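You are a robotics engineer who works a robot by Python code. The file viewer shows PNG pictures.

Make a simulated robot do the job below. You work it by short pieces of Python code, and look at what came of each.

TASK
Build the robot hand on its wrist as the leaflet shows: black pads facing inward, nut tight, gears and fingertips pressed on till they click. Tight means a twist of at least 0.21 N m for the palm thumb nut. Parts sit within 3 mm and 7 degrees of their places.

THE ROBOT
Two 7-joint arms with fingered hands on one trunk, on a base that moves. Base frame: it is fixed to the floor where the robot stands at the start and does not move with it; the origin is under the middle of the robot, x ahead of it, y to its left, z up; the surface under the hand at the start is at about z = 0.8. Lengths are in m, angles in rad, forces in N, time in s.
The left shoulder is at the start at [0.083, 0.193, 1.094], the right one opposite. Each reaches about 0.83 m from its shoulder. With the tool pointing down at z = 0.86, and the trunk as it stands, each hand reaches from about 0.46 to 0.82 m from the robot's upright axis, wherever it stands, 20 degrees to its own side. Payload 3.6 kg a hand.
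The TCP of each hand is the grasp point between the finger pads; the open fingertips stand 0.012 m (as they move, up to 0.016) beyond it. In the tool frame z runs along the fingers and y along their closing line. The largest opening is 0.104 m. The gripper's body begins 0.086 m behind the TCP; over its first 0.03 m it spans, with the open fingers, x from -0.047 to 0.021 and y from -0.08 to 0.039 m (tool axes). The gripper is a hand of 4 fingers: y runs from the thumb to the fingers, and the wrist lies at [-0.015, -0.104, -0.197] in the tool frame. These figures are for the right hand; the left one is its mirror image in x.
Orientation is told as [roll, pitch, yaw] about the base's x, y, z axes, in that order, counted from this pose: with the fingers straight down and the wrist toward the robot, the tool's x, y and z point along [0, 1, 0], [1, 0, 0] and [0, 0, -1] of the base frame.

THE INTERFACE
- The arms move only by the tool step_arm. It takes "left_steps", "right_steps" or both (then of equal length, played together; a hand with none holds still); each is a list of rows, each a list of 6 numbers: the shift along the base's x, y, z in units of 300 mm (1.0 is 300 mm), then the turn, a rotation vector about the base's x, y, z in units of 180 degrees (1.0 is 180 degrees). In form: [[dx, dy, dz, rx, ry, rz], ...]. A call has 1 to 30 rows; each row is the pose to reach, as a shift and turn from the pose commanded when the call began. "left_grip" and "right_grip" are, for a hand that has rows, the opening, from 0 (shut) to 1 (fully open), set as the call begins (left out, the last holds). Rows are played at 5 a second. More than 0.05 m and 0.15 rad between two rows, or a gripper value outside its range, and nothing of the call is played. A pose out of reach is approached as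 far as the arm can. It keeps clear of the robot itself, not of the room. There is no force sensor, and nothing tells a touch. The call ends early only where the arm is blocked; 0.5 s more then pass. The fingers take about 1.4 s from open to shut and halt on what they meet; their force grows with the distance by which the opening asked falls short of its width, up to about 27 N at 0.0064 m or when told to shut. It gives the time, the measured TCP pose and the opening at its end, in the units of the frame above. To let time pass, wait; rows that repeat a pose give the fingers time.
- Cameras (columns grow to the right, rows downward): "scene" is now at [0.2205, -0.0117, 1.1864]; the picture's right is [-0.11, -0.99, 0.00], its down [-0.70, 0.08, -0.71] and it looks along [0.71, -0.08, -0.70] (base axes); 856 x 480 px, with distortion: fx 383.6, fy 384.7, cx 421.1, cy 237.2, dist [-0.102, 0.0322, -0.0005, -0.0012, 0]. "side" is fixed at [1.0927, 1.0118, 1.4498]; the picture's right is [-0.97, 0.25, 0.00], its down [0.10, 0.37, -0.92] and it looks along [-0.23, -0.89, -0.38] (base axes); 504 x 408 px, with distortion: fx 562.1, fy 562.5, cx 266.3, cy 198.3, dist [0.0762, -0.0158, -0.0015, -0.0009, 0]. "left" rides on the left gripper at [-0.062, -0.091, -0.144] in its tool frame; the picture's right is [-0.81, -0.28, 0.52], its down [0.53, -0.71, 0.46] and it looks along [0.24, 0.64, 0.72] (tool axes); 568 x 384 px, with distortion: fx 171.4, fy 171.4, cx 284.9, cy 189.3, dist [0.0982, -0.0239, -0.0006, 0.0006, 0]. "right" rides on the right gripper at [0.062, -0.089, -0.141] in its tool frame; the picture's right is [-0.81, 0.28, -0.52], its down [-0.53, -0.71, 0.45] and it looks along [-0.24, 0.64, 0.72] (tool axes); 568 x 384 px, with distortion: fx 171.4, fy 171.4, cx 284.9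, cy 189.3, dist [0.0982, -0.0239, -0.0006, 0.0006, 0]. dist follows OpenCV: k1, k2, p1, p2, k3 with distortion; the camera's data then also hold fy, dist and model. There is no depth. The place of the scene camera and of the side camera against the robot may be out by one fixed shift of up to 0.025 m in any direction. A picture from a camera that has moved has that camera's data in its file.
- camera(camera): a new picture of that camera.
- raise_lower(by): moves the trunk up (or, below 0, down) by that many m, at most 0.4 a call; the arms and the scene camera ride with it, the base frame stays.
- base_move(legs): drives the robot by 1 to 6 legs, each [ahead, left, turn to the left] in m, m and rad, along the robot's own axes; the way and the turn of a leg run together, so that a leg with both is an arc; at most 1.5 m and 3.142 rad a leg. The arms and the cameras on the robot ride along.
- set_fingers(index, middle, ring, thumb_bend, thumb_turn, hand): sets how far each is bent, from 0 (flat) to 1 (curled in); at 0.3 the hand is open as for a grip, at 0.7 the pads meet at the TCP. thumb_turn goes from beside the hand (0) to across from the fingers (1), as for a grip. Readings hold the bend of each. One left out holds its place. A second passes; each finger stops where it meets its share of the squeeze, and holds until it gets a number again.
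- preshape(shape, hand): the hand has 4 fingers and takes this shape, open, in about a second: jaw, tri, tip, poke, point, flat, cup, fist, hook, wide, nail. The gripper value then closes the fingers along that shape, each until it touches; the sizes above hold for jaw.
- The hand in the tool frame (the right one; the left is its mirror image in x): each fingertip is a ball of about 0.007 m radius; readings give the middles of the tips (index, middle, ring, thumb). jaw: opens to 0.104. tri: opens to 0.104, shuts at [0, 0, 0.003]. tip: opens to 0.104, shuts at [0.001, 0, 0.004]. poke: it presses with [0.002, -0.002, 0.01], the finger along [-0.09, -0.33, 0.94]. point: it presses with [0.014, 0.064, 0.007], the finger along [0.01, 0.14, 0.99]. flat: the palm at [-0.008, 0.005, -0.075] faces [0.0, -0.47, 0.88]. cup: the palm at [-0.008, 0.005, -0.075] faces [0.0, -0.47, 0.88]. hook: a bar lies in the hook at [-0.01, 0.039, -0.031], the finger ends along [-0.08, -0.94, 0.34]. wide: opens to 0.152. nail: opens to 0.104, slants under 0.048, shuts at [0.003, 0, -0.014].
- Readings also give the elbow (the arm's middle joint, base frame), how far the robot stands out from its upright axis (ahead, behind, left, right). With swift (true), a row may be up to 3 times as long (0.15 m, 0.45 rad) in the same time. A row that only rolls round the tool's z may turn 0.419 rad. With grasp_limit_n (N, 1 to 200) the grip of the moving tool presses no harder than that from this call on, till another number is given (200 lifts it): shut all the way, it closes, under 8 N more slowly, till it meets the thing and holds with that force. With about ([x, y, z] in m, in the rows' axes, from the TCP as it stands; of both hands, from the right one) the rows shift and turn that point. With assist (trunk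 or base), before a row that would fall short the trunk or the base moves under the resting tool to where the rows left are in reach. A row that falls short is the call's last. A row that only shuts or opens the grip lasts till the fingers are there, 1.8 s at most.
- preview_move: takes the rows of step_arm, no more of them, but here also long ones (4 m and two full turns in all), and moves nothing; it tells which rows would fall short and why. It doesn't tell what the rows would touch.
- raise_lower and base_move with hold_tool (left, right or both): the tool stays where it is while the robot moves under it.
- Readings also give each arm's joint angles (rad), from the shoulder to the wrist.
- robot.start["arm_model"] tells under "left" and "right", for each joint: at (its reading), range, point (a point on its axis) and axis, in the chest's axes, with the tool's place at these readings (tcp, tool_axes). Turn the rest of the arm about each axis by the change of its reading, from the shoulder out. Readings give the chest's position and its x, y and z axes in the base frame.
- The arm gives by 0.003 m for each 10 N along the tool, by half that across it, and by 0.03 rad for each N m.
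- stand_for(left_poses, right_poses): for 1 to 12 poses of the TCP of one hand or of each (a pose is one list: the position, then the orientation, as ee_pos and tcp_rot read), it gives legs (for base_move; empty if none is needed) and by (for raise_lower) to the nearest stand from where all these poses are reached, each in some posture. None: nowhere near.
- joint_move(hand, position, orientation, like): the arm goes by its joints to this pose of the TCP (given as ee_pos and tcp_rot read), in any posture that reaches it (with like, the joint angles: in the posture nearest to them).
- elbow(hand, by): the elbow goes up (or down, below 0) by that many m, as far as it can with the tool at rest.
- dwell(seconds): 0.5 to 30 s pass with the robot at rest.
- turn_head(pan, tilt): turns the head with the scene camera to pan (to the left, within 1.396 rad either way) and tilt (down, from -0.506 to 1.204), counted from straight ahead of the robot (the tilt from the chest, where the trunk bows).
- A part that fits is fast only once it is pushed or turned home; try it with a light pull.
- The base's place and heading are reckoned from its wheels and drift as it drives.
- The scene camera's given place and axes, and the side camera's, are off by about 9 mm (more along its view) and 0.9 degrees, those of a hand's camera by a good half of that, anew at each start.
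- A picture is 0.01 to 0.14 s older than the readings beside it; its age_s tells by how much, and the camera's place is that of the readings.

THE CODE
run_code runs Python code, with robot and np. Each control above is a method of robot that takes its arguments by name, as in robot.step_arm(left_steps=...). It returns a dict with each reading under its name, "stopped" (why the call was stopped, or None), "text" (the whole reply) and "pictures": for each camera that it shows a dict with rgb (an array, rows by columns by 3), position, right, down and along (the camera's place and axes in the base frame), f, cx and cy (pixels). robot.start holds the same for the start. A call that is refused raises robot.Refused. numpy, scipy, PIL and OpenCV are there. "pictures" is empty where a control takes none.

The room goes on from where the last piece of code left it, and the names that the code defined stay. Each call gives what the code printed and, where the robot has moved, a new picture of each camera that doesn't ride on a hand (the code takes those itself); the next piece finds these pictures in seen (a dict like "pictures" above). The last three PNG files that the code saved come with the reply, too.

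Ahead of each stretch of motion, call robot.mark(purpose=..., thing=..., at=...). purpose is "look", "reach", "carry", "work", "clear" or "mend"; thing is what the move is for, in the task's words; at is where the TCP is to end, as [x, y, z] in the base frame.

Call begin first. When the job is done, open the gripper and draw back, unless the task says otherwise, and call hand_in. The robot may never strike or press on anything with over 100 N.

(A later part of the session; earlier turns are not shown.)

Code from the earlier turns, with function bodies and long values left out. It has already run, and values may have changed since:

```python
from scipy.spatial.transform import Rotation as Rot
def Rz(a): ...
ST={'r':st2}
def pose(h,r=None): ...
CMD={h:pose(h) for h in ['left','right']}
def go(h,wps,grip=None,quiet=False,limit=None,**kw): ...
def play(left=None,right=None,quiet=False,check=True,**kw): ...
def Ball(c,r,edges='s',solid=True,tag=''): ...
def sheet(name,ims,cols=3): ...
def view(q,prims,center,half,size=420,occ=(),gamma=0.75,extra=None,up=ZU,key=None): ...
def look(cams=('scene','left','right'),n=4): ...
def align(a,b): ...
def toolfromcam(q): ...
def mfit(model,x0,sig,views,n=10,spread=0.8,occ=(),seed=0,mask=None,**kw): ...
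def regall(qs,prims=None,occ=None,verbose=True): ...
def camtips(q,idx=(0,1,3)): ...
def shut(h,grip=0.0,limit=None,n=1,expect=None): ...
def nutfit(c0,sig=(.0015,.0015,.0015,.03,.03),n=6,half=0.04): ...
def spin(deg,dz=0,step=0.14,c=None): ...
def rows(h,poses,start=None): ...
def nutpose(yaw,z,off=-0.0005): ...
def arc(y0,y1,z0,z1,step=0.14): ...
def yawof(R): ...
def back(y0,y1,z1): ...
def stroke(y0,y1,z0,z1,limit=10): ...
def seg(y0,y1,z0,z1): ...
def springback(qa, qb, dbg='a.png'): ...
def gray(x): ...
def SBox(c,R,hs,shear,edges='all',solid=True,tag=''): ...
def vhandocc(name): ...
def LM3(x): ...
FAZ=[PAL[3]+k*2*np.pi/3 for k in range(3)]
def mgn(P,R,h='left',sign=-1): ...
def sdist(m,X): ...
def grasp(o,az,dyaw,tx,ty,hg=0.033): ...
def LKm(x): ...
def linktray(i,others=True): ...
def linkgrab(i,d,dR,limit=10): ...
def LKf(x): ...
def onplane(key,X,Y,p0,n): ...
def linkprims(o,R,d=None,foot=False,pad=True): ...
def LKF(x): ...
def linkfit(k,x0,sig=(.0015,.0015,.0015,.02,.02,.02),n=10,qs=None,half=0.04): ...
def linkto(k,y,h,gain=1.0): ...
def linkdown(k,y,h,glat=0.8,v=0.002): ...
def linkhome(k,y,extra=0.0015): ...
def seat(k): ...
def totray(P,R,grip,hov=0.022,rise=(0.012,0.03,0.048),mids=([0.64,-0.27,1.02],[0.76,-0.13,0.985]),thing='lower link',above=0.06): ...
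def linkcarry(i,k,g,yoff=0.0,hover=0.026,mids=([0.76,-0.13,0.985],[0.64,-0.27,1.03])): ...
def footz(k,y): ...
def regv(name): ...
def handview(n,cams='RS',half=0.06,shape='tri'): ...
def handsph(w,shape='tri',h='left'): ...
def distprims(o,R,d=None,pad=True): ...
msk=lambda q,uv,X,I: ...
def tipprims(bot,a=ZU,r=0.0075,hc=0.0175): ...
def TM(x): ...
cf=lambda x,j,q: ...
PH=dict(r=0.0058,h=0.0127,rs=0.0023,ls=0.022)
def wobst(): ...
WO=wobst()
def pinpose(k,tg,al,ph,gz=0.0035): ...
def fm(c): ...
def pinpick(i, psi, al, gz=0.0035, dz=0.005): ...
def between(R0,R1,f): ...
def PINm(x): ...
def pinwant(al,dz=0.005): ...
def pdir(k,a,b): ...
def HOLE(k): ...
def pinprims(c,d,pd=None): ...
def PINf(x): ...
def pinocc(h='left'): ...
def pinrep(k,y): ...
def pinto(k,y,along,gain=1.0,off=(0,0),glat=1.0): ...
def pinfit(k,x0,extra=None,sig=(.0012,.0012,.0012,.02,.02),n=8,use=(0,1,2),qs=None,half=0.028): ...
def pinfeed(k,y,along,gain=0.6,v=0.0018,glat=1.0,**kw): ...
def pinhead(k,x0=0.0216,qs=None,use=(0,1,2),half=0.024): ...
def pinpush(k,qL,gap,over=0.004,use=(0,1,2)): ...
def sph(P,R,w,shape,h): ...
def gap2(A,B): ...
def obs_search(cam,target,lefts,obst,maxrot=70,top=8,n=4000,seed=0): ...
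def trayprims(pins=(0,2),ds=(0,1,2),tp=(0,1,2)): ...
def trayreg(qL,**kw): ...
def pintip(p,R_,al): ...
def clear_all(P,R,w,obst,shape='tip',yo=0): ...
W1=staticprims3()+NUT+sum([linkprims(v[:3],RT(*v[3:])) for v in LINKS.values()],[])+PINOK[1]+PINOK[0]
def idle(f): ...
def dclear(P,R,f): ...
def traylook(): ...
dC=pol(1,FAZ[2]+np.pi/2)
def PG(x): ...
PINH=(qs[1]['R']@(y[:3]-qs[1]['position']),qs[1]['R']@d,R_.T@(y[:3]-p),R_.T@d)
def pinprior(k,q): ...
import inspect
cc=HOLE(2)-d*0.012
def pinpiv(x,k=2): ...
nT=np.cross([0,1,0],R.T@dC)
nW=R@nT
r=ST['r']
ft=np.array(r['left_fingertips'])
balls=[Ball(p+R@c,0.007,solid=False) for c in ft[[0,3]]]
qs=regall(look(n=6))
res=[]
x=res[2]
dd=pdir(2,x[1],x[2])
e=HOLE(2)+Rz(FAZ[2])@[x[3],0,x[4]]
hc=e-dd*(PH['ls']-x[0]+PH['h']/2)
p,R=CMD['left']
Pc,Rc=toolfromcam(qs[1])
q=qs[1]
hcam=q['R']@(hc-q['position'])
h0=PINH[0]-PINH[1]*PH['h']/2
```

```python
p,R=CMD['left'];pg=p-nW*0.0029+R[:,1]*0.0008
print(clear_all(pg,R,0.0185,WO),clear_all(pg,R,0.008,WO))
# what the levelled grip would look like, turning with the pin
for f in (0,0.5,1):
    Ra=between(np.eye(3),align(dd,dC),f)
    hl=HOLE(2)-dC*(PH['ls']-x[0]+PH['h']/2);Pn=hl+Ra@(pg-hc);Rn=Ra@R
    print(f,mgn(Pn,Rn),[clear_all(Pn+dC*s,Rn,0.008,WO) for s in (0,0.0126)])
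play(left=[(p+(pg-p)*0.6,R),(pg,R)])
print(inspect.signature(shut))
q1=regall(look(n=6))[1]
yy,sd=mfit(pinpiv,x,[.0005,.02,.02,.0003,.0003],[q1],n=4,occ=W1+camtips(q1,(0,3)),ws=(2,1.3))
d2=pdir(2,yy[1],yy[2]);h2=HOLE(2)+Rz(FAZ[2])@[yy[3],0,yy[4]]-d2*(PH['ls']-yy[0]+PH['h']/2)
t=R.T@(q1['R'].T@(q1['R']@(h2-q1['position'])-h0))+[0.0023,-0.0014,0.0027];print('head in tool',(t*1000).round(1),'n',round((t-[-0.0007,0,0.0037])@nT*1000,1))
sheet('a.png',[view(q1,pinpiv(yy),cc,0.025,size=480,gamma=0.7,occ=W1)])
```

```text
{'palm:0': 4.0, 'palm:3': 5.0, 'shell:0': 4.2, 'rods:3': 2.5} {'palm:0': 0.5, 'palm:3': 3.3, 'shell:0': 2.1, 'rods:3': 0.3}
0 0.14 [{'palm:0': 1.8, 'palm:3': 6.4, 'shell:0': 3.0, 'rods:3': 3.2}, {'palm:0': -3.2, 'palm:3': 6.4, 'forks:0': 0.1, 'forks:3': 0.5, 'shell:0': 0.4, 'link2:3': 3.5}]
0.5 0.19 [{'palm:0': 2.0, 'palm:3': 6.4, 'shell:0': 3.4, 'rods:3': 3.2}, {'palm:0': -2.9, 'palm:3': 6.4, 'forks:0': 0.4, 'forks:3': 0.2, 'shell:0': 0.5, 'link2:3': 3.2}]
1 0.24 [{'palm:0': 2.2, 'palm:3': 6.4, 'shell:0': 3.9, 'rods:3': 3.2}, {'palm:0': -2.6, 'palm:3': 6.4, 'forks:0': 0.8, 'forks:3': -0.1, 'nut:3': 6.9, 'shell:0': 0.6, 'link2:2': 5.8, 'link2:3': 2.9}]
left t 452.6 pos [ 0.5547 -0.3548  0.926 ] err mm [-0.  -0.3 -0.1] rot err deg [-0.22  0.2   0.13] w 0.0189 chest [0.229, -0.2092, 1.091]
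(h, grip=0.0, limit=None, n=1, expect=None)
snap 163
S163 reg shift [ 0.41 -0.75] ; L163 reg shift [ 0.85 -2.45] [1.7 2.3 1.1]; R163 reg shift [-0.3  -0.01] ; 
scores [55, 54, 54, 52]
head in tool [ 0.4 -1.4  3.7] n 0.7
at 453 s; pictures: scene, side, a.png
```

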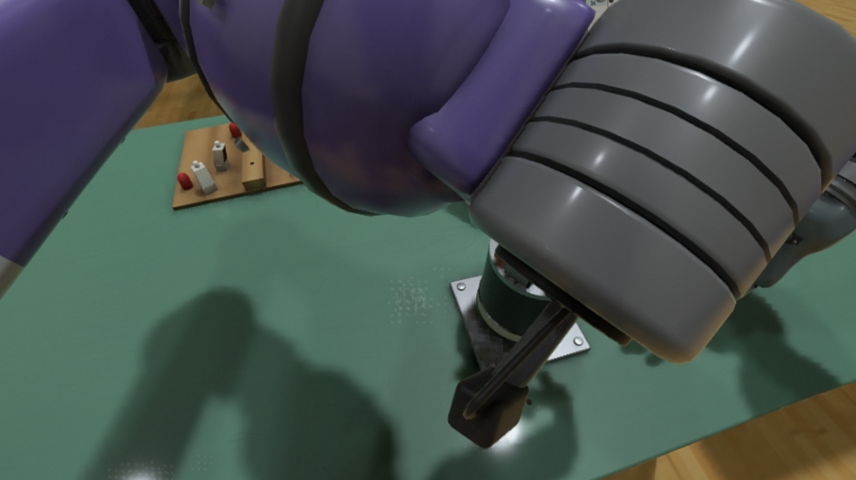

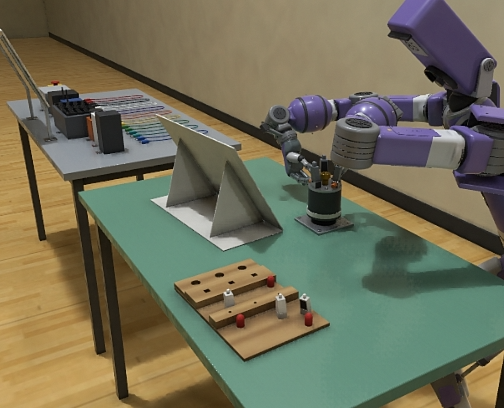

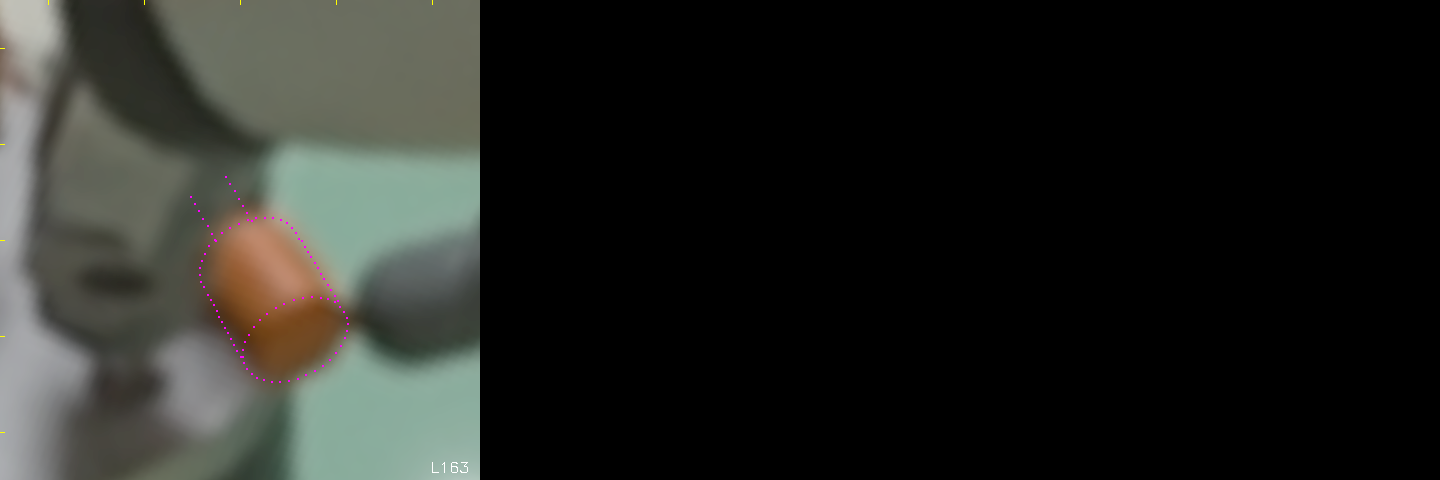

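```python
shut('left',0.0,8)
print(ST['r']['left_fingertips'],ST['r']['left_grip_width'])
qs=regall(look(n=6))
yy,sd=mfit(pinpiv,x,[.001,.05,.05,.0005,.0005],qs[1:],n=8,occ=W1+pinocc(),ws=(3,2,1.3))
print((yy[[0,3,4]]*1000).round(1),np.degrees(yy[1:3]).round(1))
sheet('a.png',[view(q,pinpiv(yy),cc,0.025,size=480,gamma=0.7,occ=W1) for q in qs[1:]])
```

```text
left t 453.9 pos [ 0.5546 -0.3547  0.9261] err mm [-0.1 -0.2  0. ] rot err deg [-0.22  0.2   0.13] w 0.0064 chest [0.2289, -0.2092, 1.091]
[[-0.001, 0.0101, 0.004], [0.0094, -0.0036, -0.0505], [0.0248, -0.0071, -0.06], [-0.0001, -0.0118, 0.0027]]
[[-0.001, 0.0101, 0.004], [0.0094, -0.0036, -0.0505], [0.0248, -0.0071, -0.06], [-0.0001, -0.0118, 0.0027]] 0.0064
snap 164
S164 reg shift [ 0.18 -0.73] ; L164 reg shift [ 1.14 -2.4 ] [1.2 2.5 1.8]; R164 reg shift [-0.25 -0.07] ; 
scores [96, 95, 94, 93, 93, 91, 91, 85]
[ 8.3  0.7 -0.4] [1.2 8.7]
at 454 s; pictures: scene, side, a.png
```

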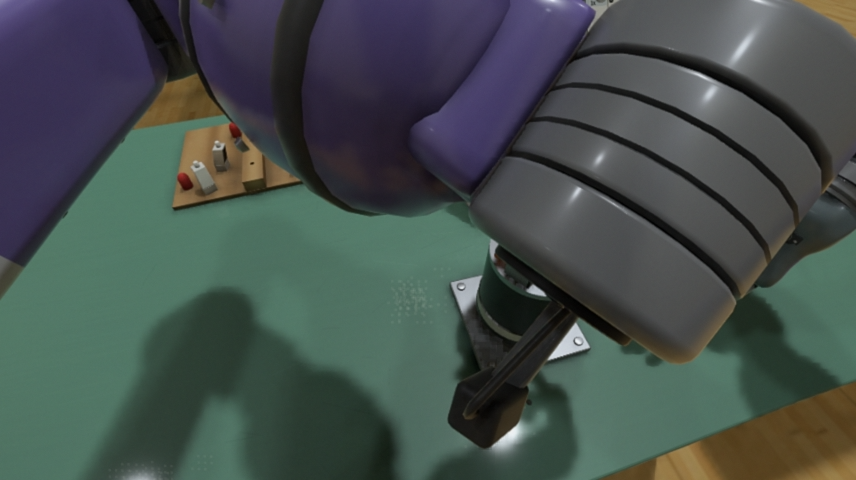

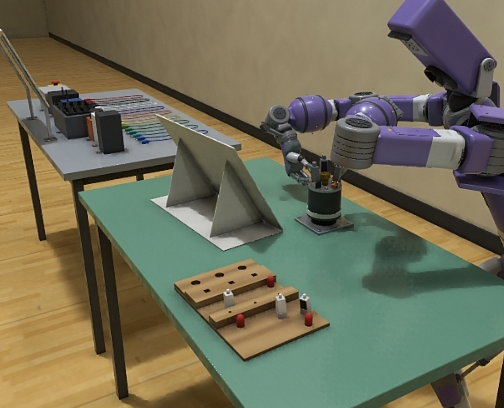

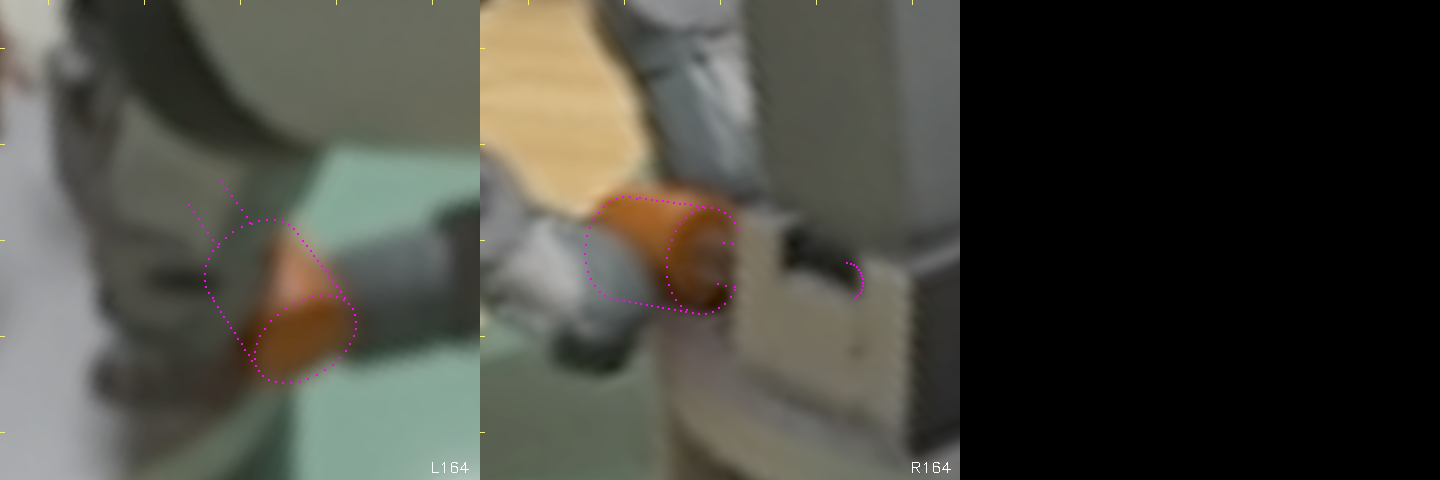

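```python
x=yy;dd=pdir(2,x[1],x[2]);e=HOLE(2)+Rz(FAZ[2])@[x[3],0,x[4]];hc=e-dd*(PH['ls']-x[0]+PH['h']/2)
p,R=CMD['left'];hl=HOLE(2)+Rz(FAZ[2])@[0.0003,0,0]-dC*(PH['ls']-x[0]+PH['h']/2)
for roll in (0,-6,-10,6,10,14):
    Ra=Rot.from_rotvec(dC*np.radians(roll)).as_matrix()@align(dd,dC)
    Pn=hl+Ra@(p-hc);Rn=Ra@R
    print(roll,Rn[:,1].round(2),mgn(Pn,Rn),mgn(Pn+dC*0.0133,Rn),[clear_all(Pn+dC*s,Rn,0.008,WO) for s in (0,0.007,0.0133)])
```

```text
0 [-0.29 -0.9  -0.32] 0.23 0.27 [{'palm:0': 2.3, 'palm:3': 6.5, 'shell:0': 4.1, 'rods:3': 3.3}, {'palm:0': 0.0, 'palm:3': 6.5, 'forks:0': 6.1, 'forks:3': 4.5, 'shell:0': 1.2, 'rods:3': 5.4}, {'palm:0': -2.8, 'palm:3': 6.5, 'forks:0': 0.6, 'forks:3': -1.2, 'nut:3': 6.0, 'shell:0': 0.7, 'link2:2': 6.5, 'link2:3': 1.9}]
-6 [-0.3  -0.93 -0.22] 0.17 0.21 [{'palm:0': 3.2, 'palm:3': 4.9, 'shell:0': 5.3, 'rods:3': 1.8}, {'palm:0': 1.0, 'palm:3': 4.9, 'forks:0': 6.3, 'forks:3': 4.6, 'shell:0': 2.6, 'rods:3': 4.2, 'link1:3': 6.5}, {'palm:0': -1.6, 'palm:3': 4.9, 'forks:0': 0.7, 'forks:3': -1.1, 'nut:3': 5.2, 'shell:0': 1.8, 'link1:3': 3.4, 'link2:2': 5.1, 'link2:3': 2.5}]
-10 [-0.3  -0.94 -0.15] 0.14 0.18 [{'palm:0': 3.8, 'palm:3': 3.9, 'shell:0': 6.2, 'rods:3': 0.8}, {'palm:0': 1.8, 'palm:3': 3.9, 'forks:0': 6.5, 'forks:3': 4.6, 'shell:0': 3.6, 'rods:3': 3.4, 'link1:3': 3.6}, {'palm:0': -0.7, 'palm:3': 3.9, 'forks:0': 0.8, 'forks:3': -1.0, 'nut:3': 4.7, 'shell:0': 2.6, 'link1:3': 0.5, 'link2:2': 4.3, 'link2:3': 3.0}]
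6 [-0.28 -0.86 -0.42] 0.29 0.33 [{'palm:0': 1.4, 'shell:0': 2.8, 'rods:3': 4.8}, {'palm:0': -1.2, 'forks:0': 5.9, 'forks:3': 4.4, 'shell:0': -0.1, 'rods:3': 6.7}, {'palm:0': -3.9, 'forks:0': -0.0, 'forks:3': -1.3, 'nut:3': 6.8, 'shell:0': -0.3, 'link2:3': 1.3}]
10 [-0.28 -0.83 -0.48] 0.33 0.37 [{'palm:0': 0.8, 'shell:0': 2.0, 'rods:3': 5.8}, {'palm:0': -2.1, 'forks:0': 5.8, 'forks:3': 4.2, 'shell:0': -0.8}, {'palm:0': -4.6, 'forks:0': -0.3, 'forks:3': -1.4, 'shell:0': -0.8, 'link2:3': 1.1}]
14 [-0.27 -0.8  -0.54] 0.38 0.41 [{'palm:0': 0.2, 'shell:0': 1.2, 'rods:3': 6.9}, {'palm:0': -3.0, 'forks:0': 5.7, 'forks:3': 4.1, 'shell:0': -1.4, 'link2:3': 6.8}, {'palm:0': -5.4, 'forks:0': -0.5, 'forks:3': -1.4, 'shell:0': -1.4, 'link2:3': 0.9}]
at 454 s; pictures: none, as the robot has not moved
```

```python
Ra=Rot.from_rotvec(dC*np.radians(-4)).as_matrix()@align(dd,dC)
rows=[]
for f in (0.25,0.6,0.9,1.0):
    Rf=between(np.eye(3),Ra,f);rows.append((hc+(hl-hc)*f+Rf@(p-hc),Rf@R))
Pn,Rn=rows[-1]
robot.mark(purpose='work',thing='push the third pin through fork and lower link',at=[float(v) for v in Pn+dC*0.0133])
rows+=[(Pn+dC*s,Rn) for s in (0.0012,0.0026,0.004)]
play(left=rows)
print(ST['r']['left_fingertips'],ST['r']['left_grip_width'])
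qs=regall(look(n=6))
yy,sd=mfit(pinpiv,[0.0123,0,0,0,0],[.0012,.04,.04,.0005,.0005],qs[1:],n=8,occ=W1+pinocc(),ws=(3,2,1.3))
print((yy[[0,3,4]]*1000).round(1),np.degrees(yy[1:3]).round(1))
sheet('a.png',[view(q,pinpiv(yy),cc,0.025,size=480,gamma=0.7,occ=W1) for q in qs[1:]])
```

```text
Traceback (most recent call last):
  File "code223", line 8, in <module>
    play(left=rows)
    ~~~~^^^^^^^^^^^
  File "code18", line 8, in play
    t=preview(h,D[h])['text']
      ~~~~~~~^^^^^^^^
  File "code16", line 66, in preview
    return robot.preview_move(**{h+'_steps':rows(h,poses)})
                                            ~~~~^^^^^^^^^
TypeError: 'list' object is not callable
at 454 s; pictures: none, as the robot has not moved
```

```python
LV=rows
import linecache
src=''.join(linecache.getlines('code16')); i=src.find('def rows')
def rows(h,poses,start=None):
    p0,R0_=CMD[h] if start is None else start
    return [list(map(float,np.r_[(p-p0)/0.3,Rot.from_matrix(R@R0_.T).as_rotvec()/np.pi])) for p,R in poses]
play(left=LV)
print(ST['r']['left_fingertips'],ST['r']['left_grip_width'])
qs=regall(look(n=6))
yy,sd=mfit(pinpiv,[0.0123,0,0,0,0],[.0012,.04,.04,.0005,.0005],qs[1:],n=8,occ=W1+pinocc(),ws=(3,2,1.3))
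print((yy[[0,3,4]]*1000).round(1),np.degrees(yy[1:3]).round(1))
sheet('a.png',[view(q,pinpiv(yy),cc,0.025,size=480,gamma=0.7,occ=W1) for q in qs[1:]])
```

```text
left t 455.6 pos [ 0.5586 -0.3548  0.9286] err mm [-0.6 -0.4 -1.1] rot err deg [ 0.07 -0.14 -0.24] w 0.0063 chest [0.2289, -0.2092, 1.091]
[[-0.001, 0.0101, 0.004], [0.0078, -0.0015, -0.0586], [0.0258, -0.0052, -0.0661], [-0.0007, -0.0111, 0.0033]] 0.0063
snap 165
S165 reg shift [ 0.5  -0.77] ; L165 reg shift [ 1.05 -0.25] [0.9 1.5 2.1]; R165 reg shift [-0.26 -0.09] ; 
scores [79, 79, 79, 79, 78, 77, 76, 76]
[11.3  0.3  0. ] [0.4 0.1]
at 456 s; pictures: scene, side, a.png
```

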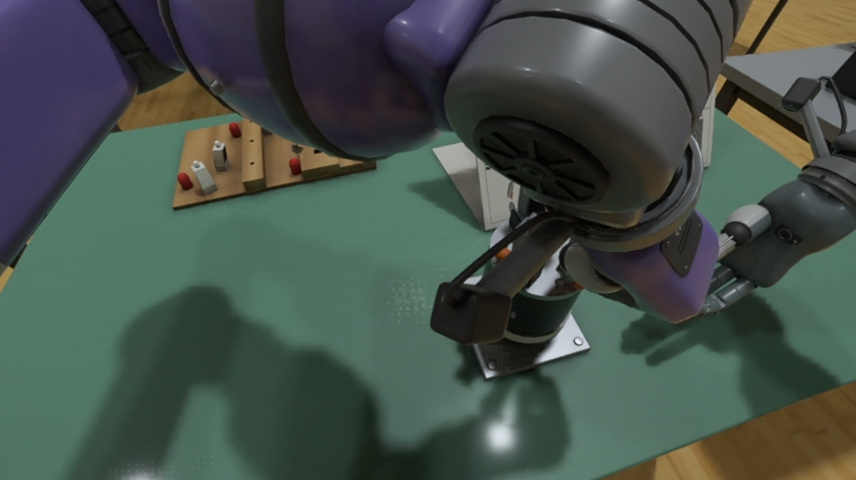

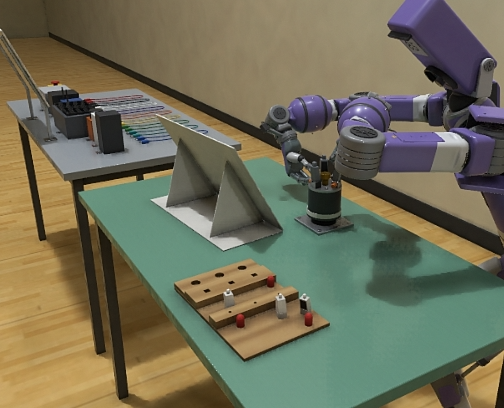

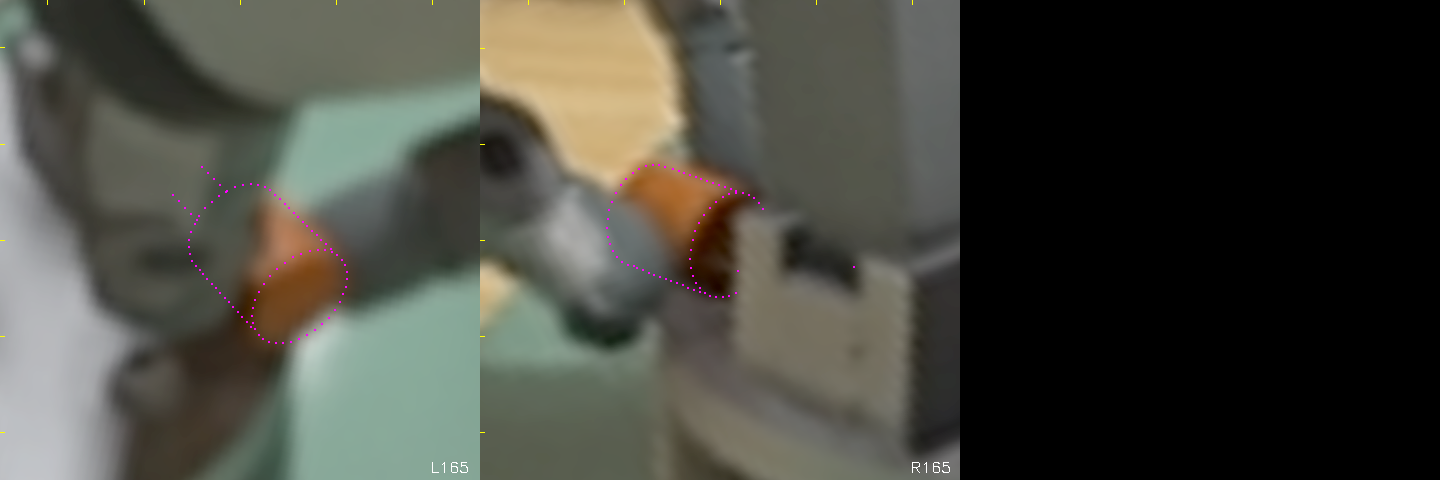

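```python
p,R=CMD['left']
play(left=[(p+dC*s,R) for s in (0.0016,0.0032,0.0048,0.0064,0.008)])
print(ST['r']['left_fingertips'],ST['r']['left_grip_width'])
yh,qs=pinhead(2,x0=0.019,use=(1,2))
```

```text
left t 457.1 pos [ 0.5648 -0.3583  0.9315] err mm [-2.1 -2.   1.8] rot err deg [-0.16 -0.12 -0.19] w 0.0066 chest [0.2284, -0.2092, 1.0911]
[[-0.0021, 0.0042, 0.0019], [0.0078, -0.0015, -0.0586], [0.0258, -0.0052, -0.0661], [-0.0002, -0.0058, 0.0018]] 0.0066
snap 166
S166 reg shift [ 0.08 -1.01] ; L166 reg shift [ 1.52 -1.28] [1.5 2.5 3.3]; R166 reg shift [-0.36 -0.08] ; 
scores [15, 14, 12, 12, 11, 8]
gap under head mm 5.6 [-0.1 -0.3]
at 458 s; pictures: scene, side, a.png
```

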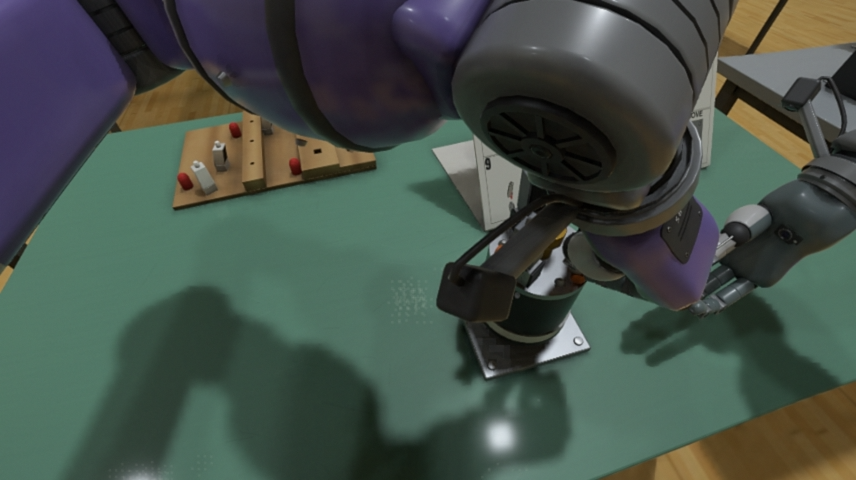

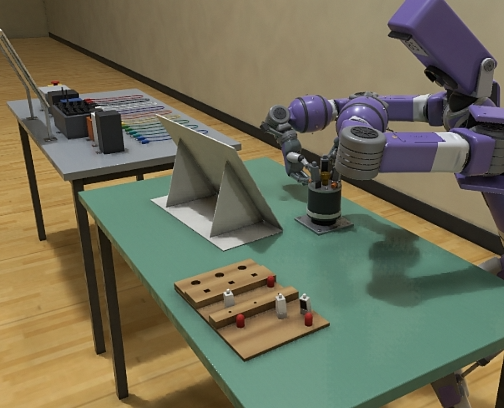

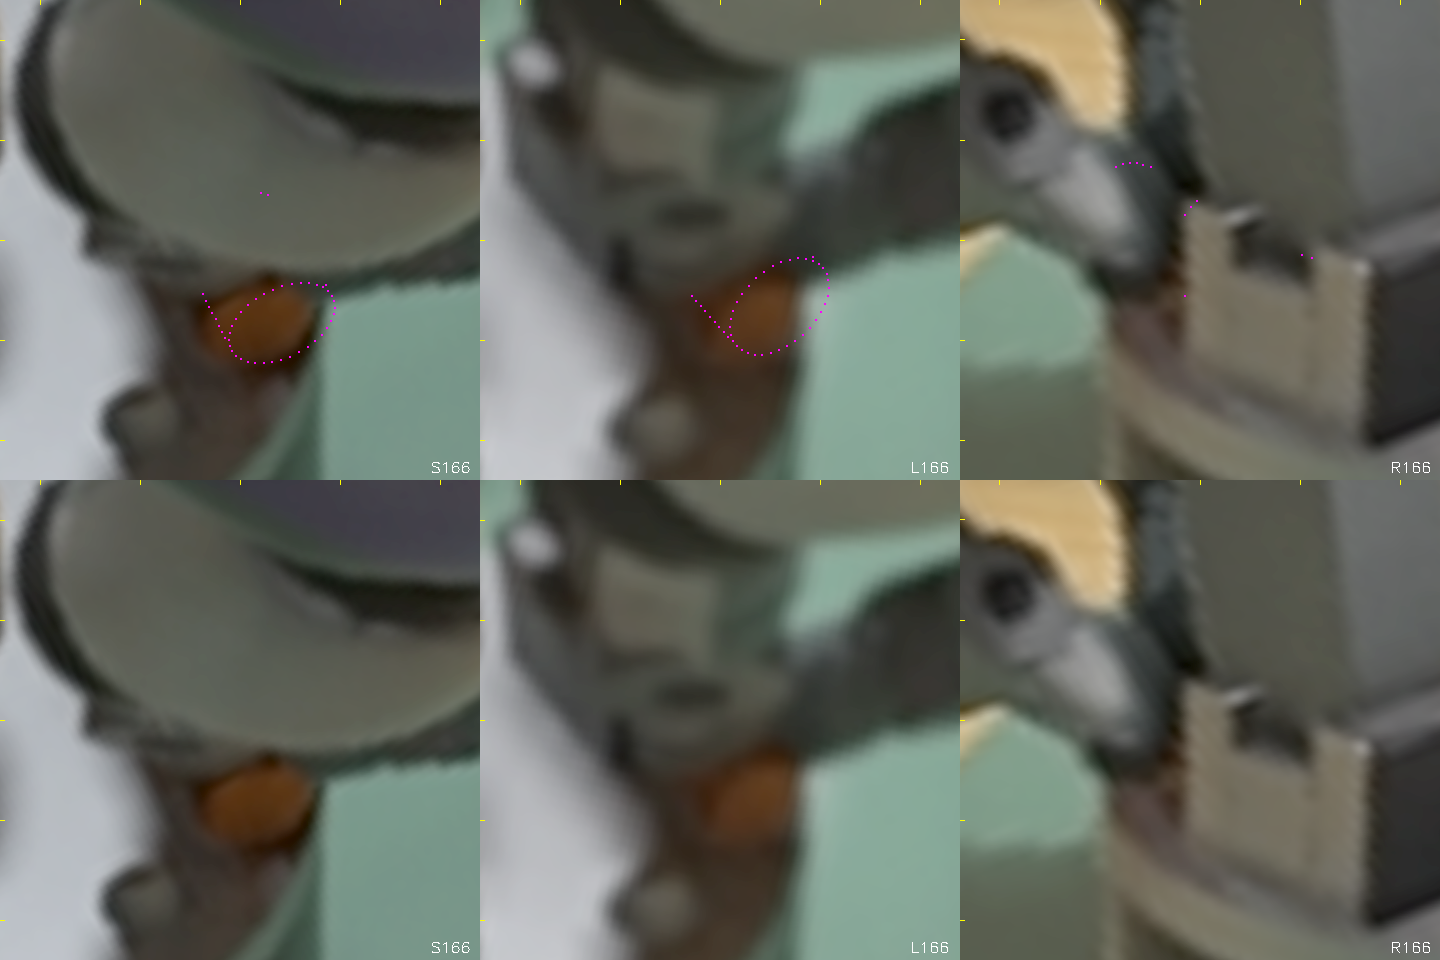

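```python
d=dC;m=lambda x:pinprims(HOLE(2)+d*(x[0]-PH['ls'])+Rz(FAZ[2])@[x[1],0,x[2]],d)
out=[]
for s,dz in ((0.0175,-0.0005),(0.019,-0.001),(0.0216,-0.001)):
    out+= [view(q,m([s,0,dz]),HOLE(2)-d*0.01,0.018,size=360,gamma=0.6) for q in qs[:2]]
sheet('a.png',out[0::2]+out[1::2])
p,R=CMD['left']
print(clear_all(p,R,0.018,WO),clear_all(p-dC*0.004,R,0.018,WO))
```

```text
{'palm:0': 0.8, 'palm:3': 6.7, 'forks:0': 4.0, 'forks:3': 2.3, 'nut:3': 3.6, 'shell:0': 2.8, 'link1:3': 3.7, 'link2:2': 6.7, 'link2:3': 4.9} {'palm:0': 2.1, 'palm:3': 6.7, 'forks:3': 5.5, 'nut:3': 6.9, 'shell:0': 4.3, 'rods:3': 6.8, 'link1:3': 5.2}
at 458 s; pictures: a.png
```

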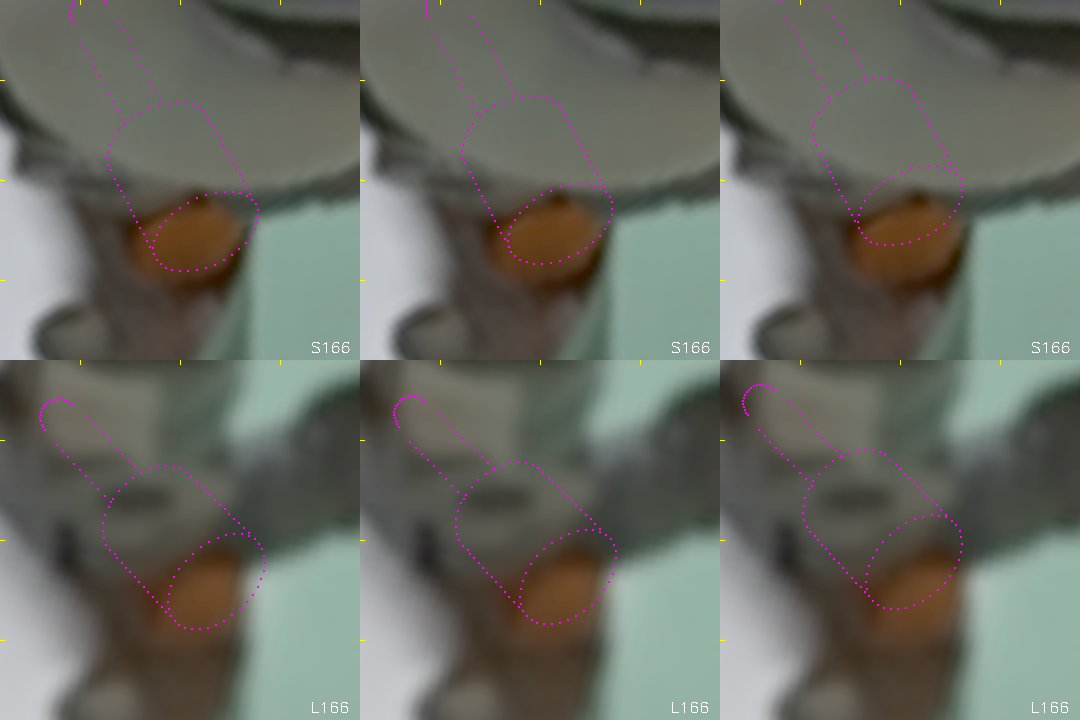

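```python
p,R=CMD['left'];pb=p-dC*0.006
robot.mark(purpose='mend',thing='let go of the third pin to push it from behind',at=[float(v) for v in pb])
play(left=[(p,R),(p-dC*0.002,R),(pb,R)],left_grip=0.18)
print(ST['r']['left_fingertips'],ST['r']['left_grip_width'])
qs=regall(look(n=6))
yy,sd=mfit(pinpiv,[0.0175,0,0.04,0,0],[.002,.04,.04,.0005,.0005],qs,n=10,occ=W1+pinocc(),ws=(3,2,1.3))
print((yy[[0,3,4]]*1000).round(1),np.degrees(yy[1:3]).round(1))
sheet('a.png',[view(q,pinpiv(yy),cc+dC*.005,0.022,size=480,gamma=0.7,occ=W1) for q in qs]+[view(q,None,cc+dC*.005,0.022,size=480,gamma=0.7) for q in qs])
```

```text
left t 459.9 pos [ 0.5603 -0.3562  0.9293] err mm [-0.8 -1.3 -0.4] rot err deg [ 0.13 -0.16 -0.18] w 0.0189 chest [0.2291, -0.2087, 1.0897]
[[-0.0004, 0.016, 0.0044], [0.0094, -0.0042, -0.0478], [0.0253, -0.0063, -0.0564], [0.0002, -0.0175, 0.0029]] 0.0189
snap 167
S167 reg shift [-0.74  0.15] ; L167 reg shift [ 1.42 -0.91] [1.6 1.7 3. ]; R167 reg shift [-0.67 -0.  ] ; 
scores [86, 82, 81, 80, 80, 79, 78, 75, 74, 72]
[16.5 -0.7  0.2] [-1.2  5.4]
at 460 s; pictures: scene, side, a.png
```

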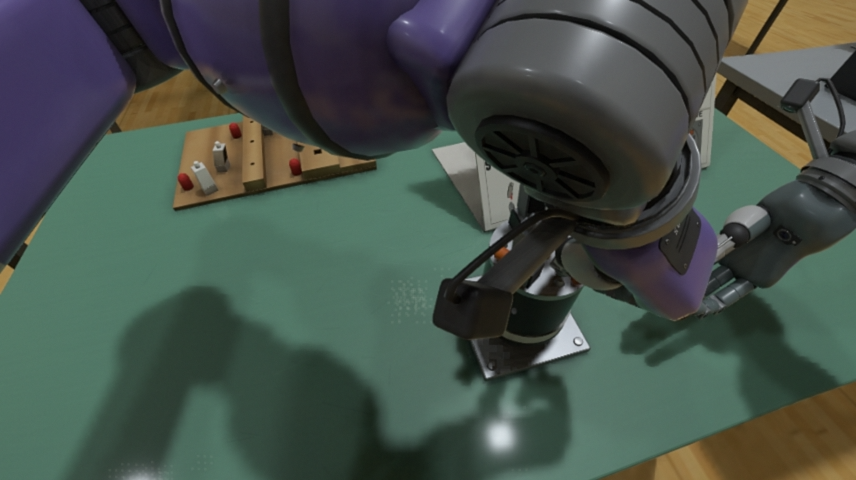

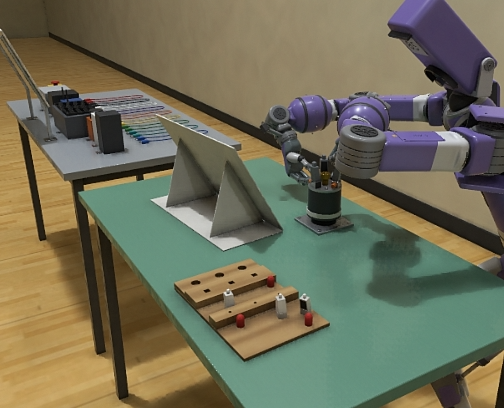

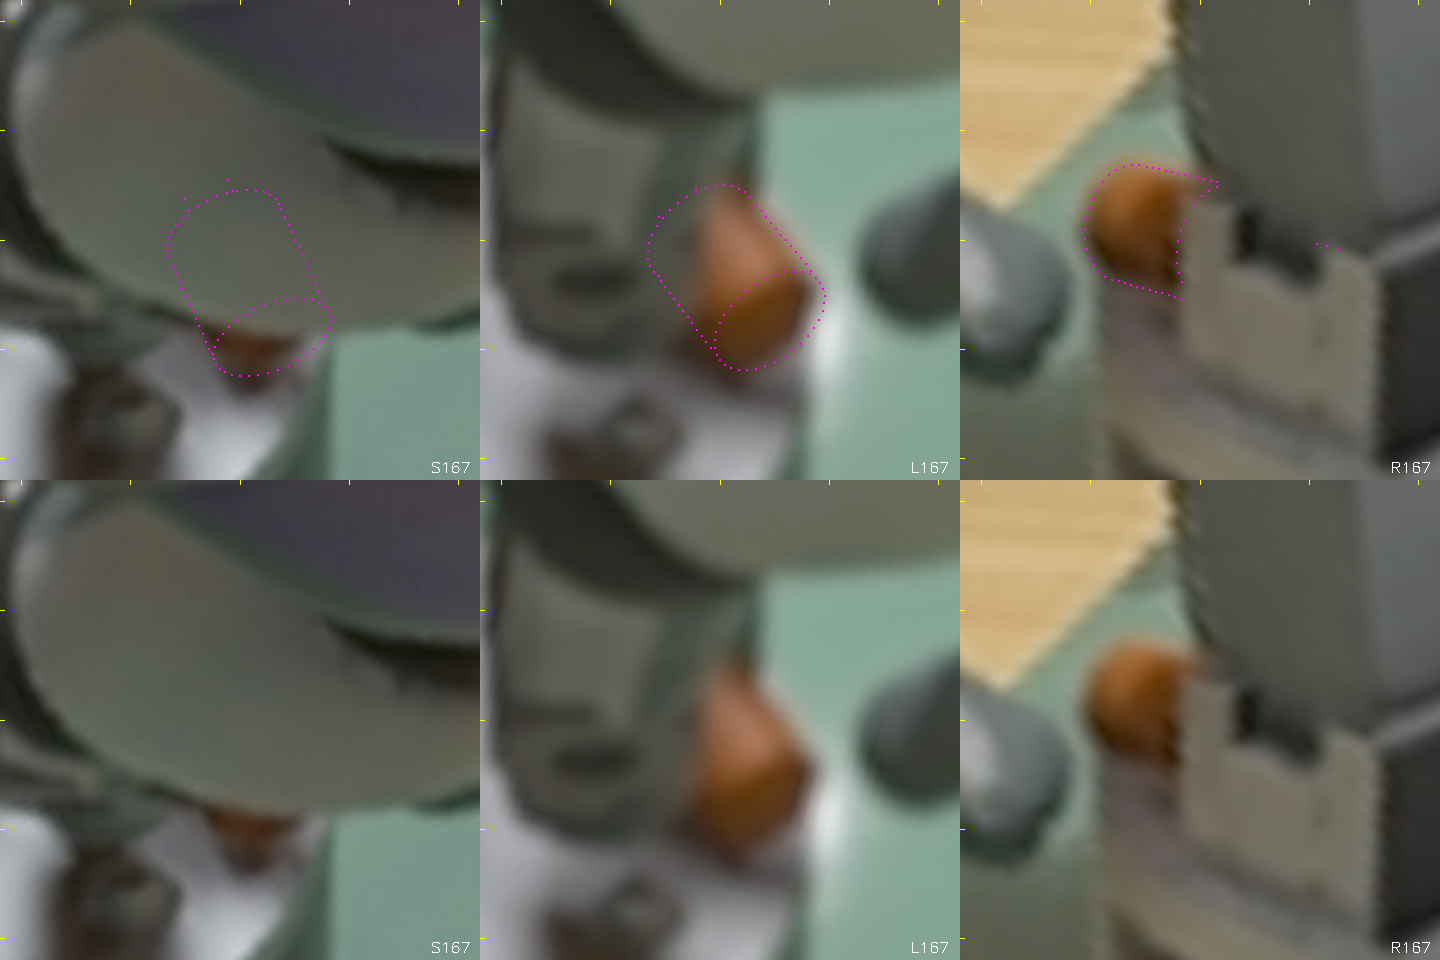

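```python
p,R=CMD['left'];th=np.array([0.0,-0.0172,0.003])
face=HOLE(2)+Rz(FAZ[2])@[-0.0005,0,0.0005]-dC*(PH['ls']-0.0165+PH['h'])
P1=face-dC*(0.006+0.003)-R@th
P2=P1+dC*(0.003+0.0051+0.001)+[0,0,0.0008]
print(p,P1,P2,(P1-p)@dC,mgn(P1,R))
hp={'pinC':pinpiv(yy)}
mid=p+dC*((P1-p)@dC)
for P in (p,mid,(mid+P1)/2,P1,P2): print(clear_all(P,R,0.0205,{**WO,**hp}))
```

```text
[ 0.5611 -0.3549  0.9297] [ 0.5434 -0.3674  0.9247] [ 0.5522 -0.3695  0.9255] -0.014362509850374948 0.21
{'palm:0': 3.5, 'forks:3': 6.0, 'shell:0': 5.4, 'rods:3': 6.5, 'link1:3': 5.2, 'pinC:0': 4.8, 'pinC:3': 4.5}
{}
{'palm:3': 4.5, 'rods:3': 5.2, 'pinC:3': 2.5}
{'palm:3': 2.0, 'shell:3': 6.0, 'pinC:3': 0.6}
{'palm:3': 2.8, 'shell:3': 6.8, 'rods:3': 6.1, 'pinC:3': -7.3}
at 460 s; pictures: none, as the robot has not moved
```

```python
robot.mark(purpose='reach',thing='thumb behind the head of the third pin',at=[float(v) for v in P1])
go('left',[(mid+(P1-mid)*0.25+[0,0,0.001],R),(P1,R)],v=0.007,smooth=0.006)
print(ST['r']['left_fingertips'],ST['r']['left_grip_width'])
qs=regall(look(n=6))
yy,sd=mfit(pinpiv,yy,[.001,.02,.02,.0004,.0004],qs,n=8,occ=W1+pinocc(),ws=(3,2,1.3))
print((yy[[0,3,4]]*1000).round(1),np.degrees(yy[1:3]).round(1))
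Pm,Rm=pose('left');tb=[Ball(Pm+Rm@np.array(ST['r']['left_fingertips'][3]),0.006,solid=False)]
print('thumb',(Rz(FAZ[2]).T@(tb[0]['p']-HOLE(2))*1000).round(1))
sheet('a.png',[view(q,pinpiv(yy)+tb,cc,0.025,size=480,gamma=0.7) for q in qs]+[view(q,None,cc,0.025,size=480,gamma=0.7) for q in qs])
```

```text
left t 461.4 pos [ 0.5421 -0.3693  0.9236] err mm [-1.3 -1.9 -1.1] rot err deg [ 0.13 -0.16 -0.06] w 0.0189 chest [0.2291, -0.2088, 1.0897]
[[-0.0004, 0.016, 0.0044], [0.0094, -0.0042, -0.0478], [0.0253, -0.0063, -0.0564], [0.0002, -0.0175, 0.0029]] 0.0189
snap 168
S168 reg shift [ 0.02 -0.95] ; L168 reg shift [ 0.96 -1.17] [1.3 2.1 1.6]; R168 reg shift [-0.46 -0.15] ; 
scores [56, 55, 54, 54, 54, 54, 52, 51]
[16.4 -0.7  0.2] [0.9 4.9]
Traceback (most recent call last):
  File "code230", line 8, in <module>
    print('thumb',(Rz(FAZ[2]).T@(tb[0]['p']-HOLE(2))*1000).round(1))
                                 ~~~~~^^^^^
KeyError: 'p'
at 461 s; pictures: scene, side
```

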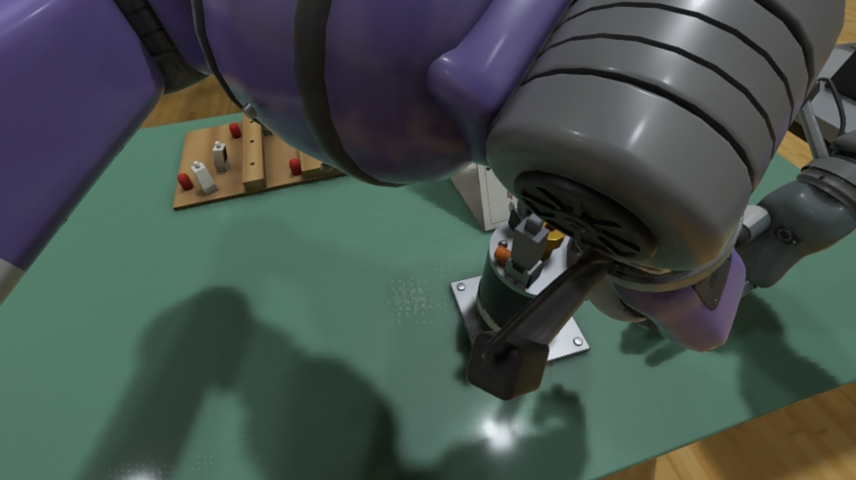

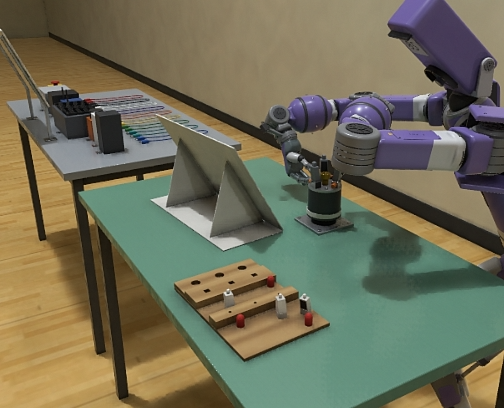

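```python
tc=Pm+Rm@np.array(ST['r']['left_fingertips'][3])
print('thumb',(Rz(FAZ[2]).T@(tc-HOLE(2))*1000).round(1))
sheet('a.png',[view(q,pinpiv(yy)+tb,cc,0.025,size=480,gamma=0.7) for q in qs]+[view(q,None,cc,0.025,size=480,gamma=0.7) for q in qs])
```

```text
thumb [  1.4 -27.4  -0.3]
at 461 s; pictures: a.png
```

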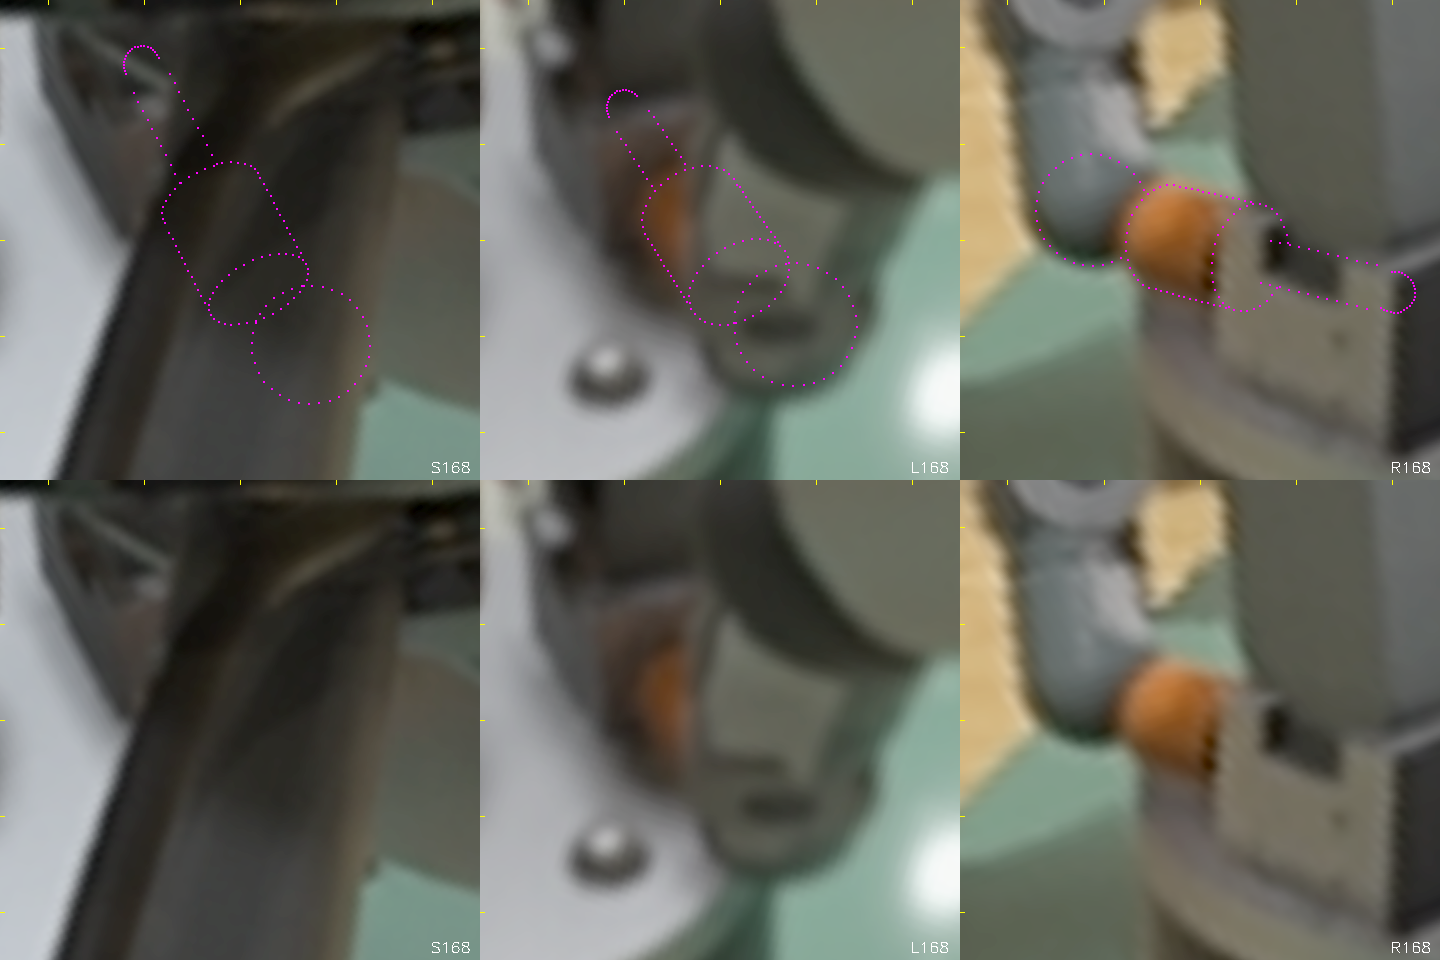

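```python
p,R=CMD['left'];Rk=Rz(FAZ[2])
robot.mark(purpose='work',thing='push the third pin home',at=[float(v) for v in p+Rk@[-0.0012,0.0097,0.0016]])
play(left=[(p+Rk@v,R) for v in ([-0.0008,0.002,0.0],[-0.0012,0.0036,0.0004],[-0.0012,0.0048,0.0012],[-0.0012,0.006,0.0016],[-0.0012,0.0072,0.0016])])
qs=regall(look(n=6))
y2,sd=mfit(pinpiv,[0.019,0,0.03,-0.0003,0],[.002,.02,.03,.0004,.0004],qs[1:],n=8,occ=W1+pinocc(),ws=(3,2,1.3))
print((y2[[0,3,4]]*1000).round(1),np.degrees(y2[1:3]).round(1))
Pm,Rm=pose('left');tc=Pm+Rm@np.array(ST['r']['left_fingertips'][3]);tb=[Ball(tc,0.006,solid=False)]
print('thumb',(Rk.T@(tc-HOLE(2))*1000).round(1),ST['r']['left_fingertips'][3])
sheet('a.png',[view(q,pinpiv(y2)+tb,cc,0.025,size=480,gamma=0.7) for q in qs]+[view(q,None,cc,0.025,size=480,gamma=0.7) for q in qs])
```

```text
left t 462.9 pos [ 0.548  -0.3691  0.9261] err mm [-2.6 -1.2 -0.2] rot err deg [ 0.03 -0.07 -0.11] w 0.0197 chest [0.2288, -0.2087, 1.0897]
snap 169
S169 reg shift [-0.05 -0.92] ; L169 reg shift [1.6  0.25] [0.7 1.2 2.1]; R169 reg shift [-0.45 -0.15] ; 
scores [35, 34, 34, 33, 33, 32, 30, 29]
[20.8 -0.4 -0.5] [-0.2 -1.6]
thumb [ -0.2 -23.3   0.4] [-0.002, -0.017, 0.0036]
at 463 s; pictures: scene, side, a.png
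```

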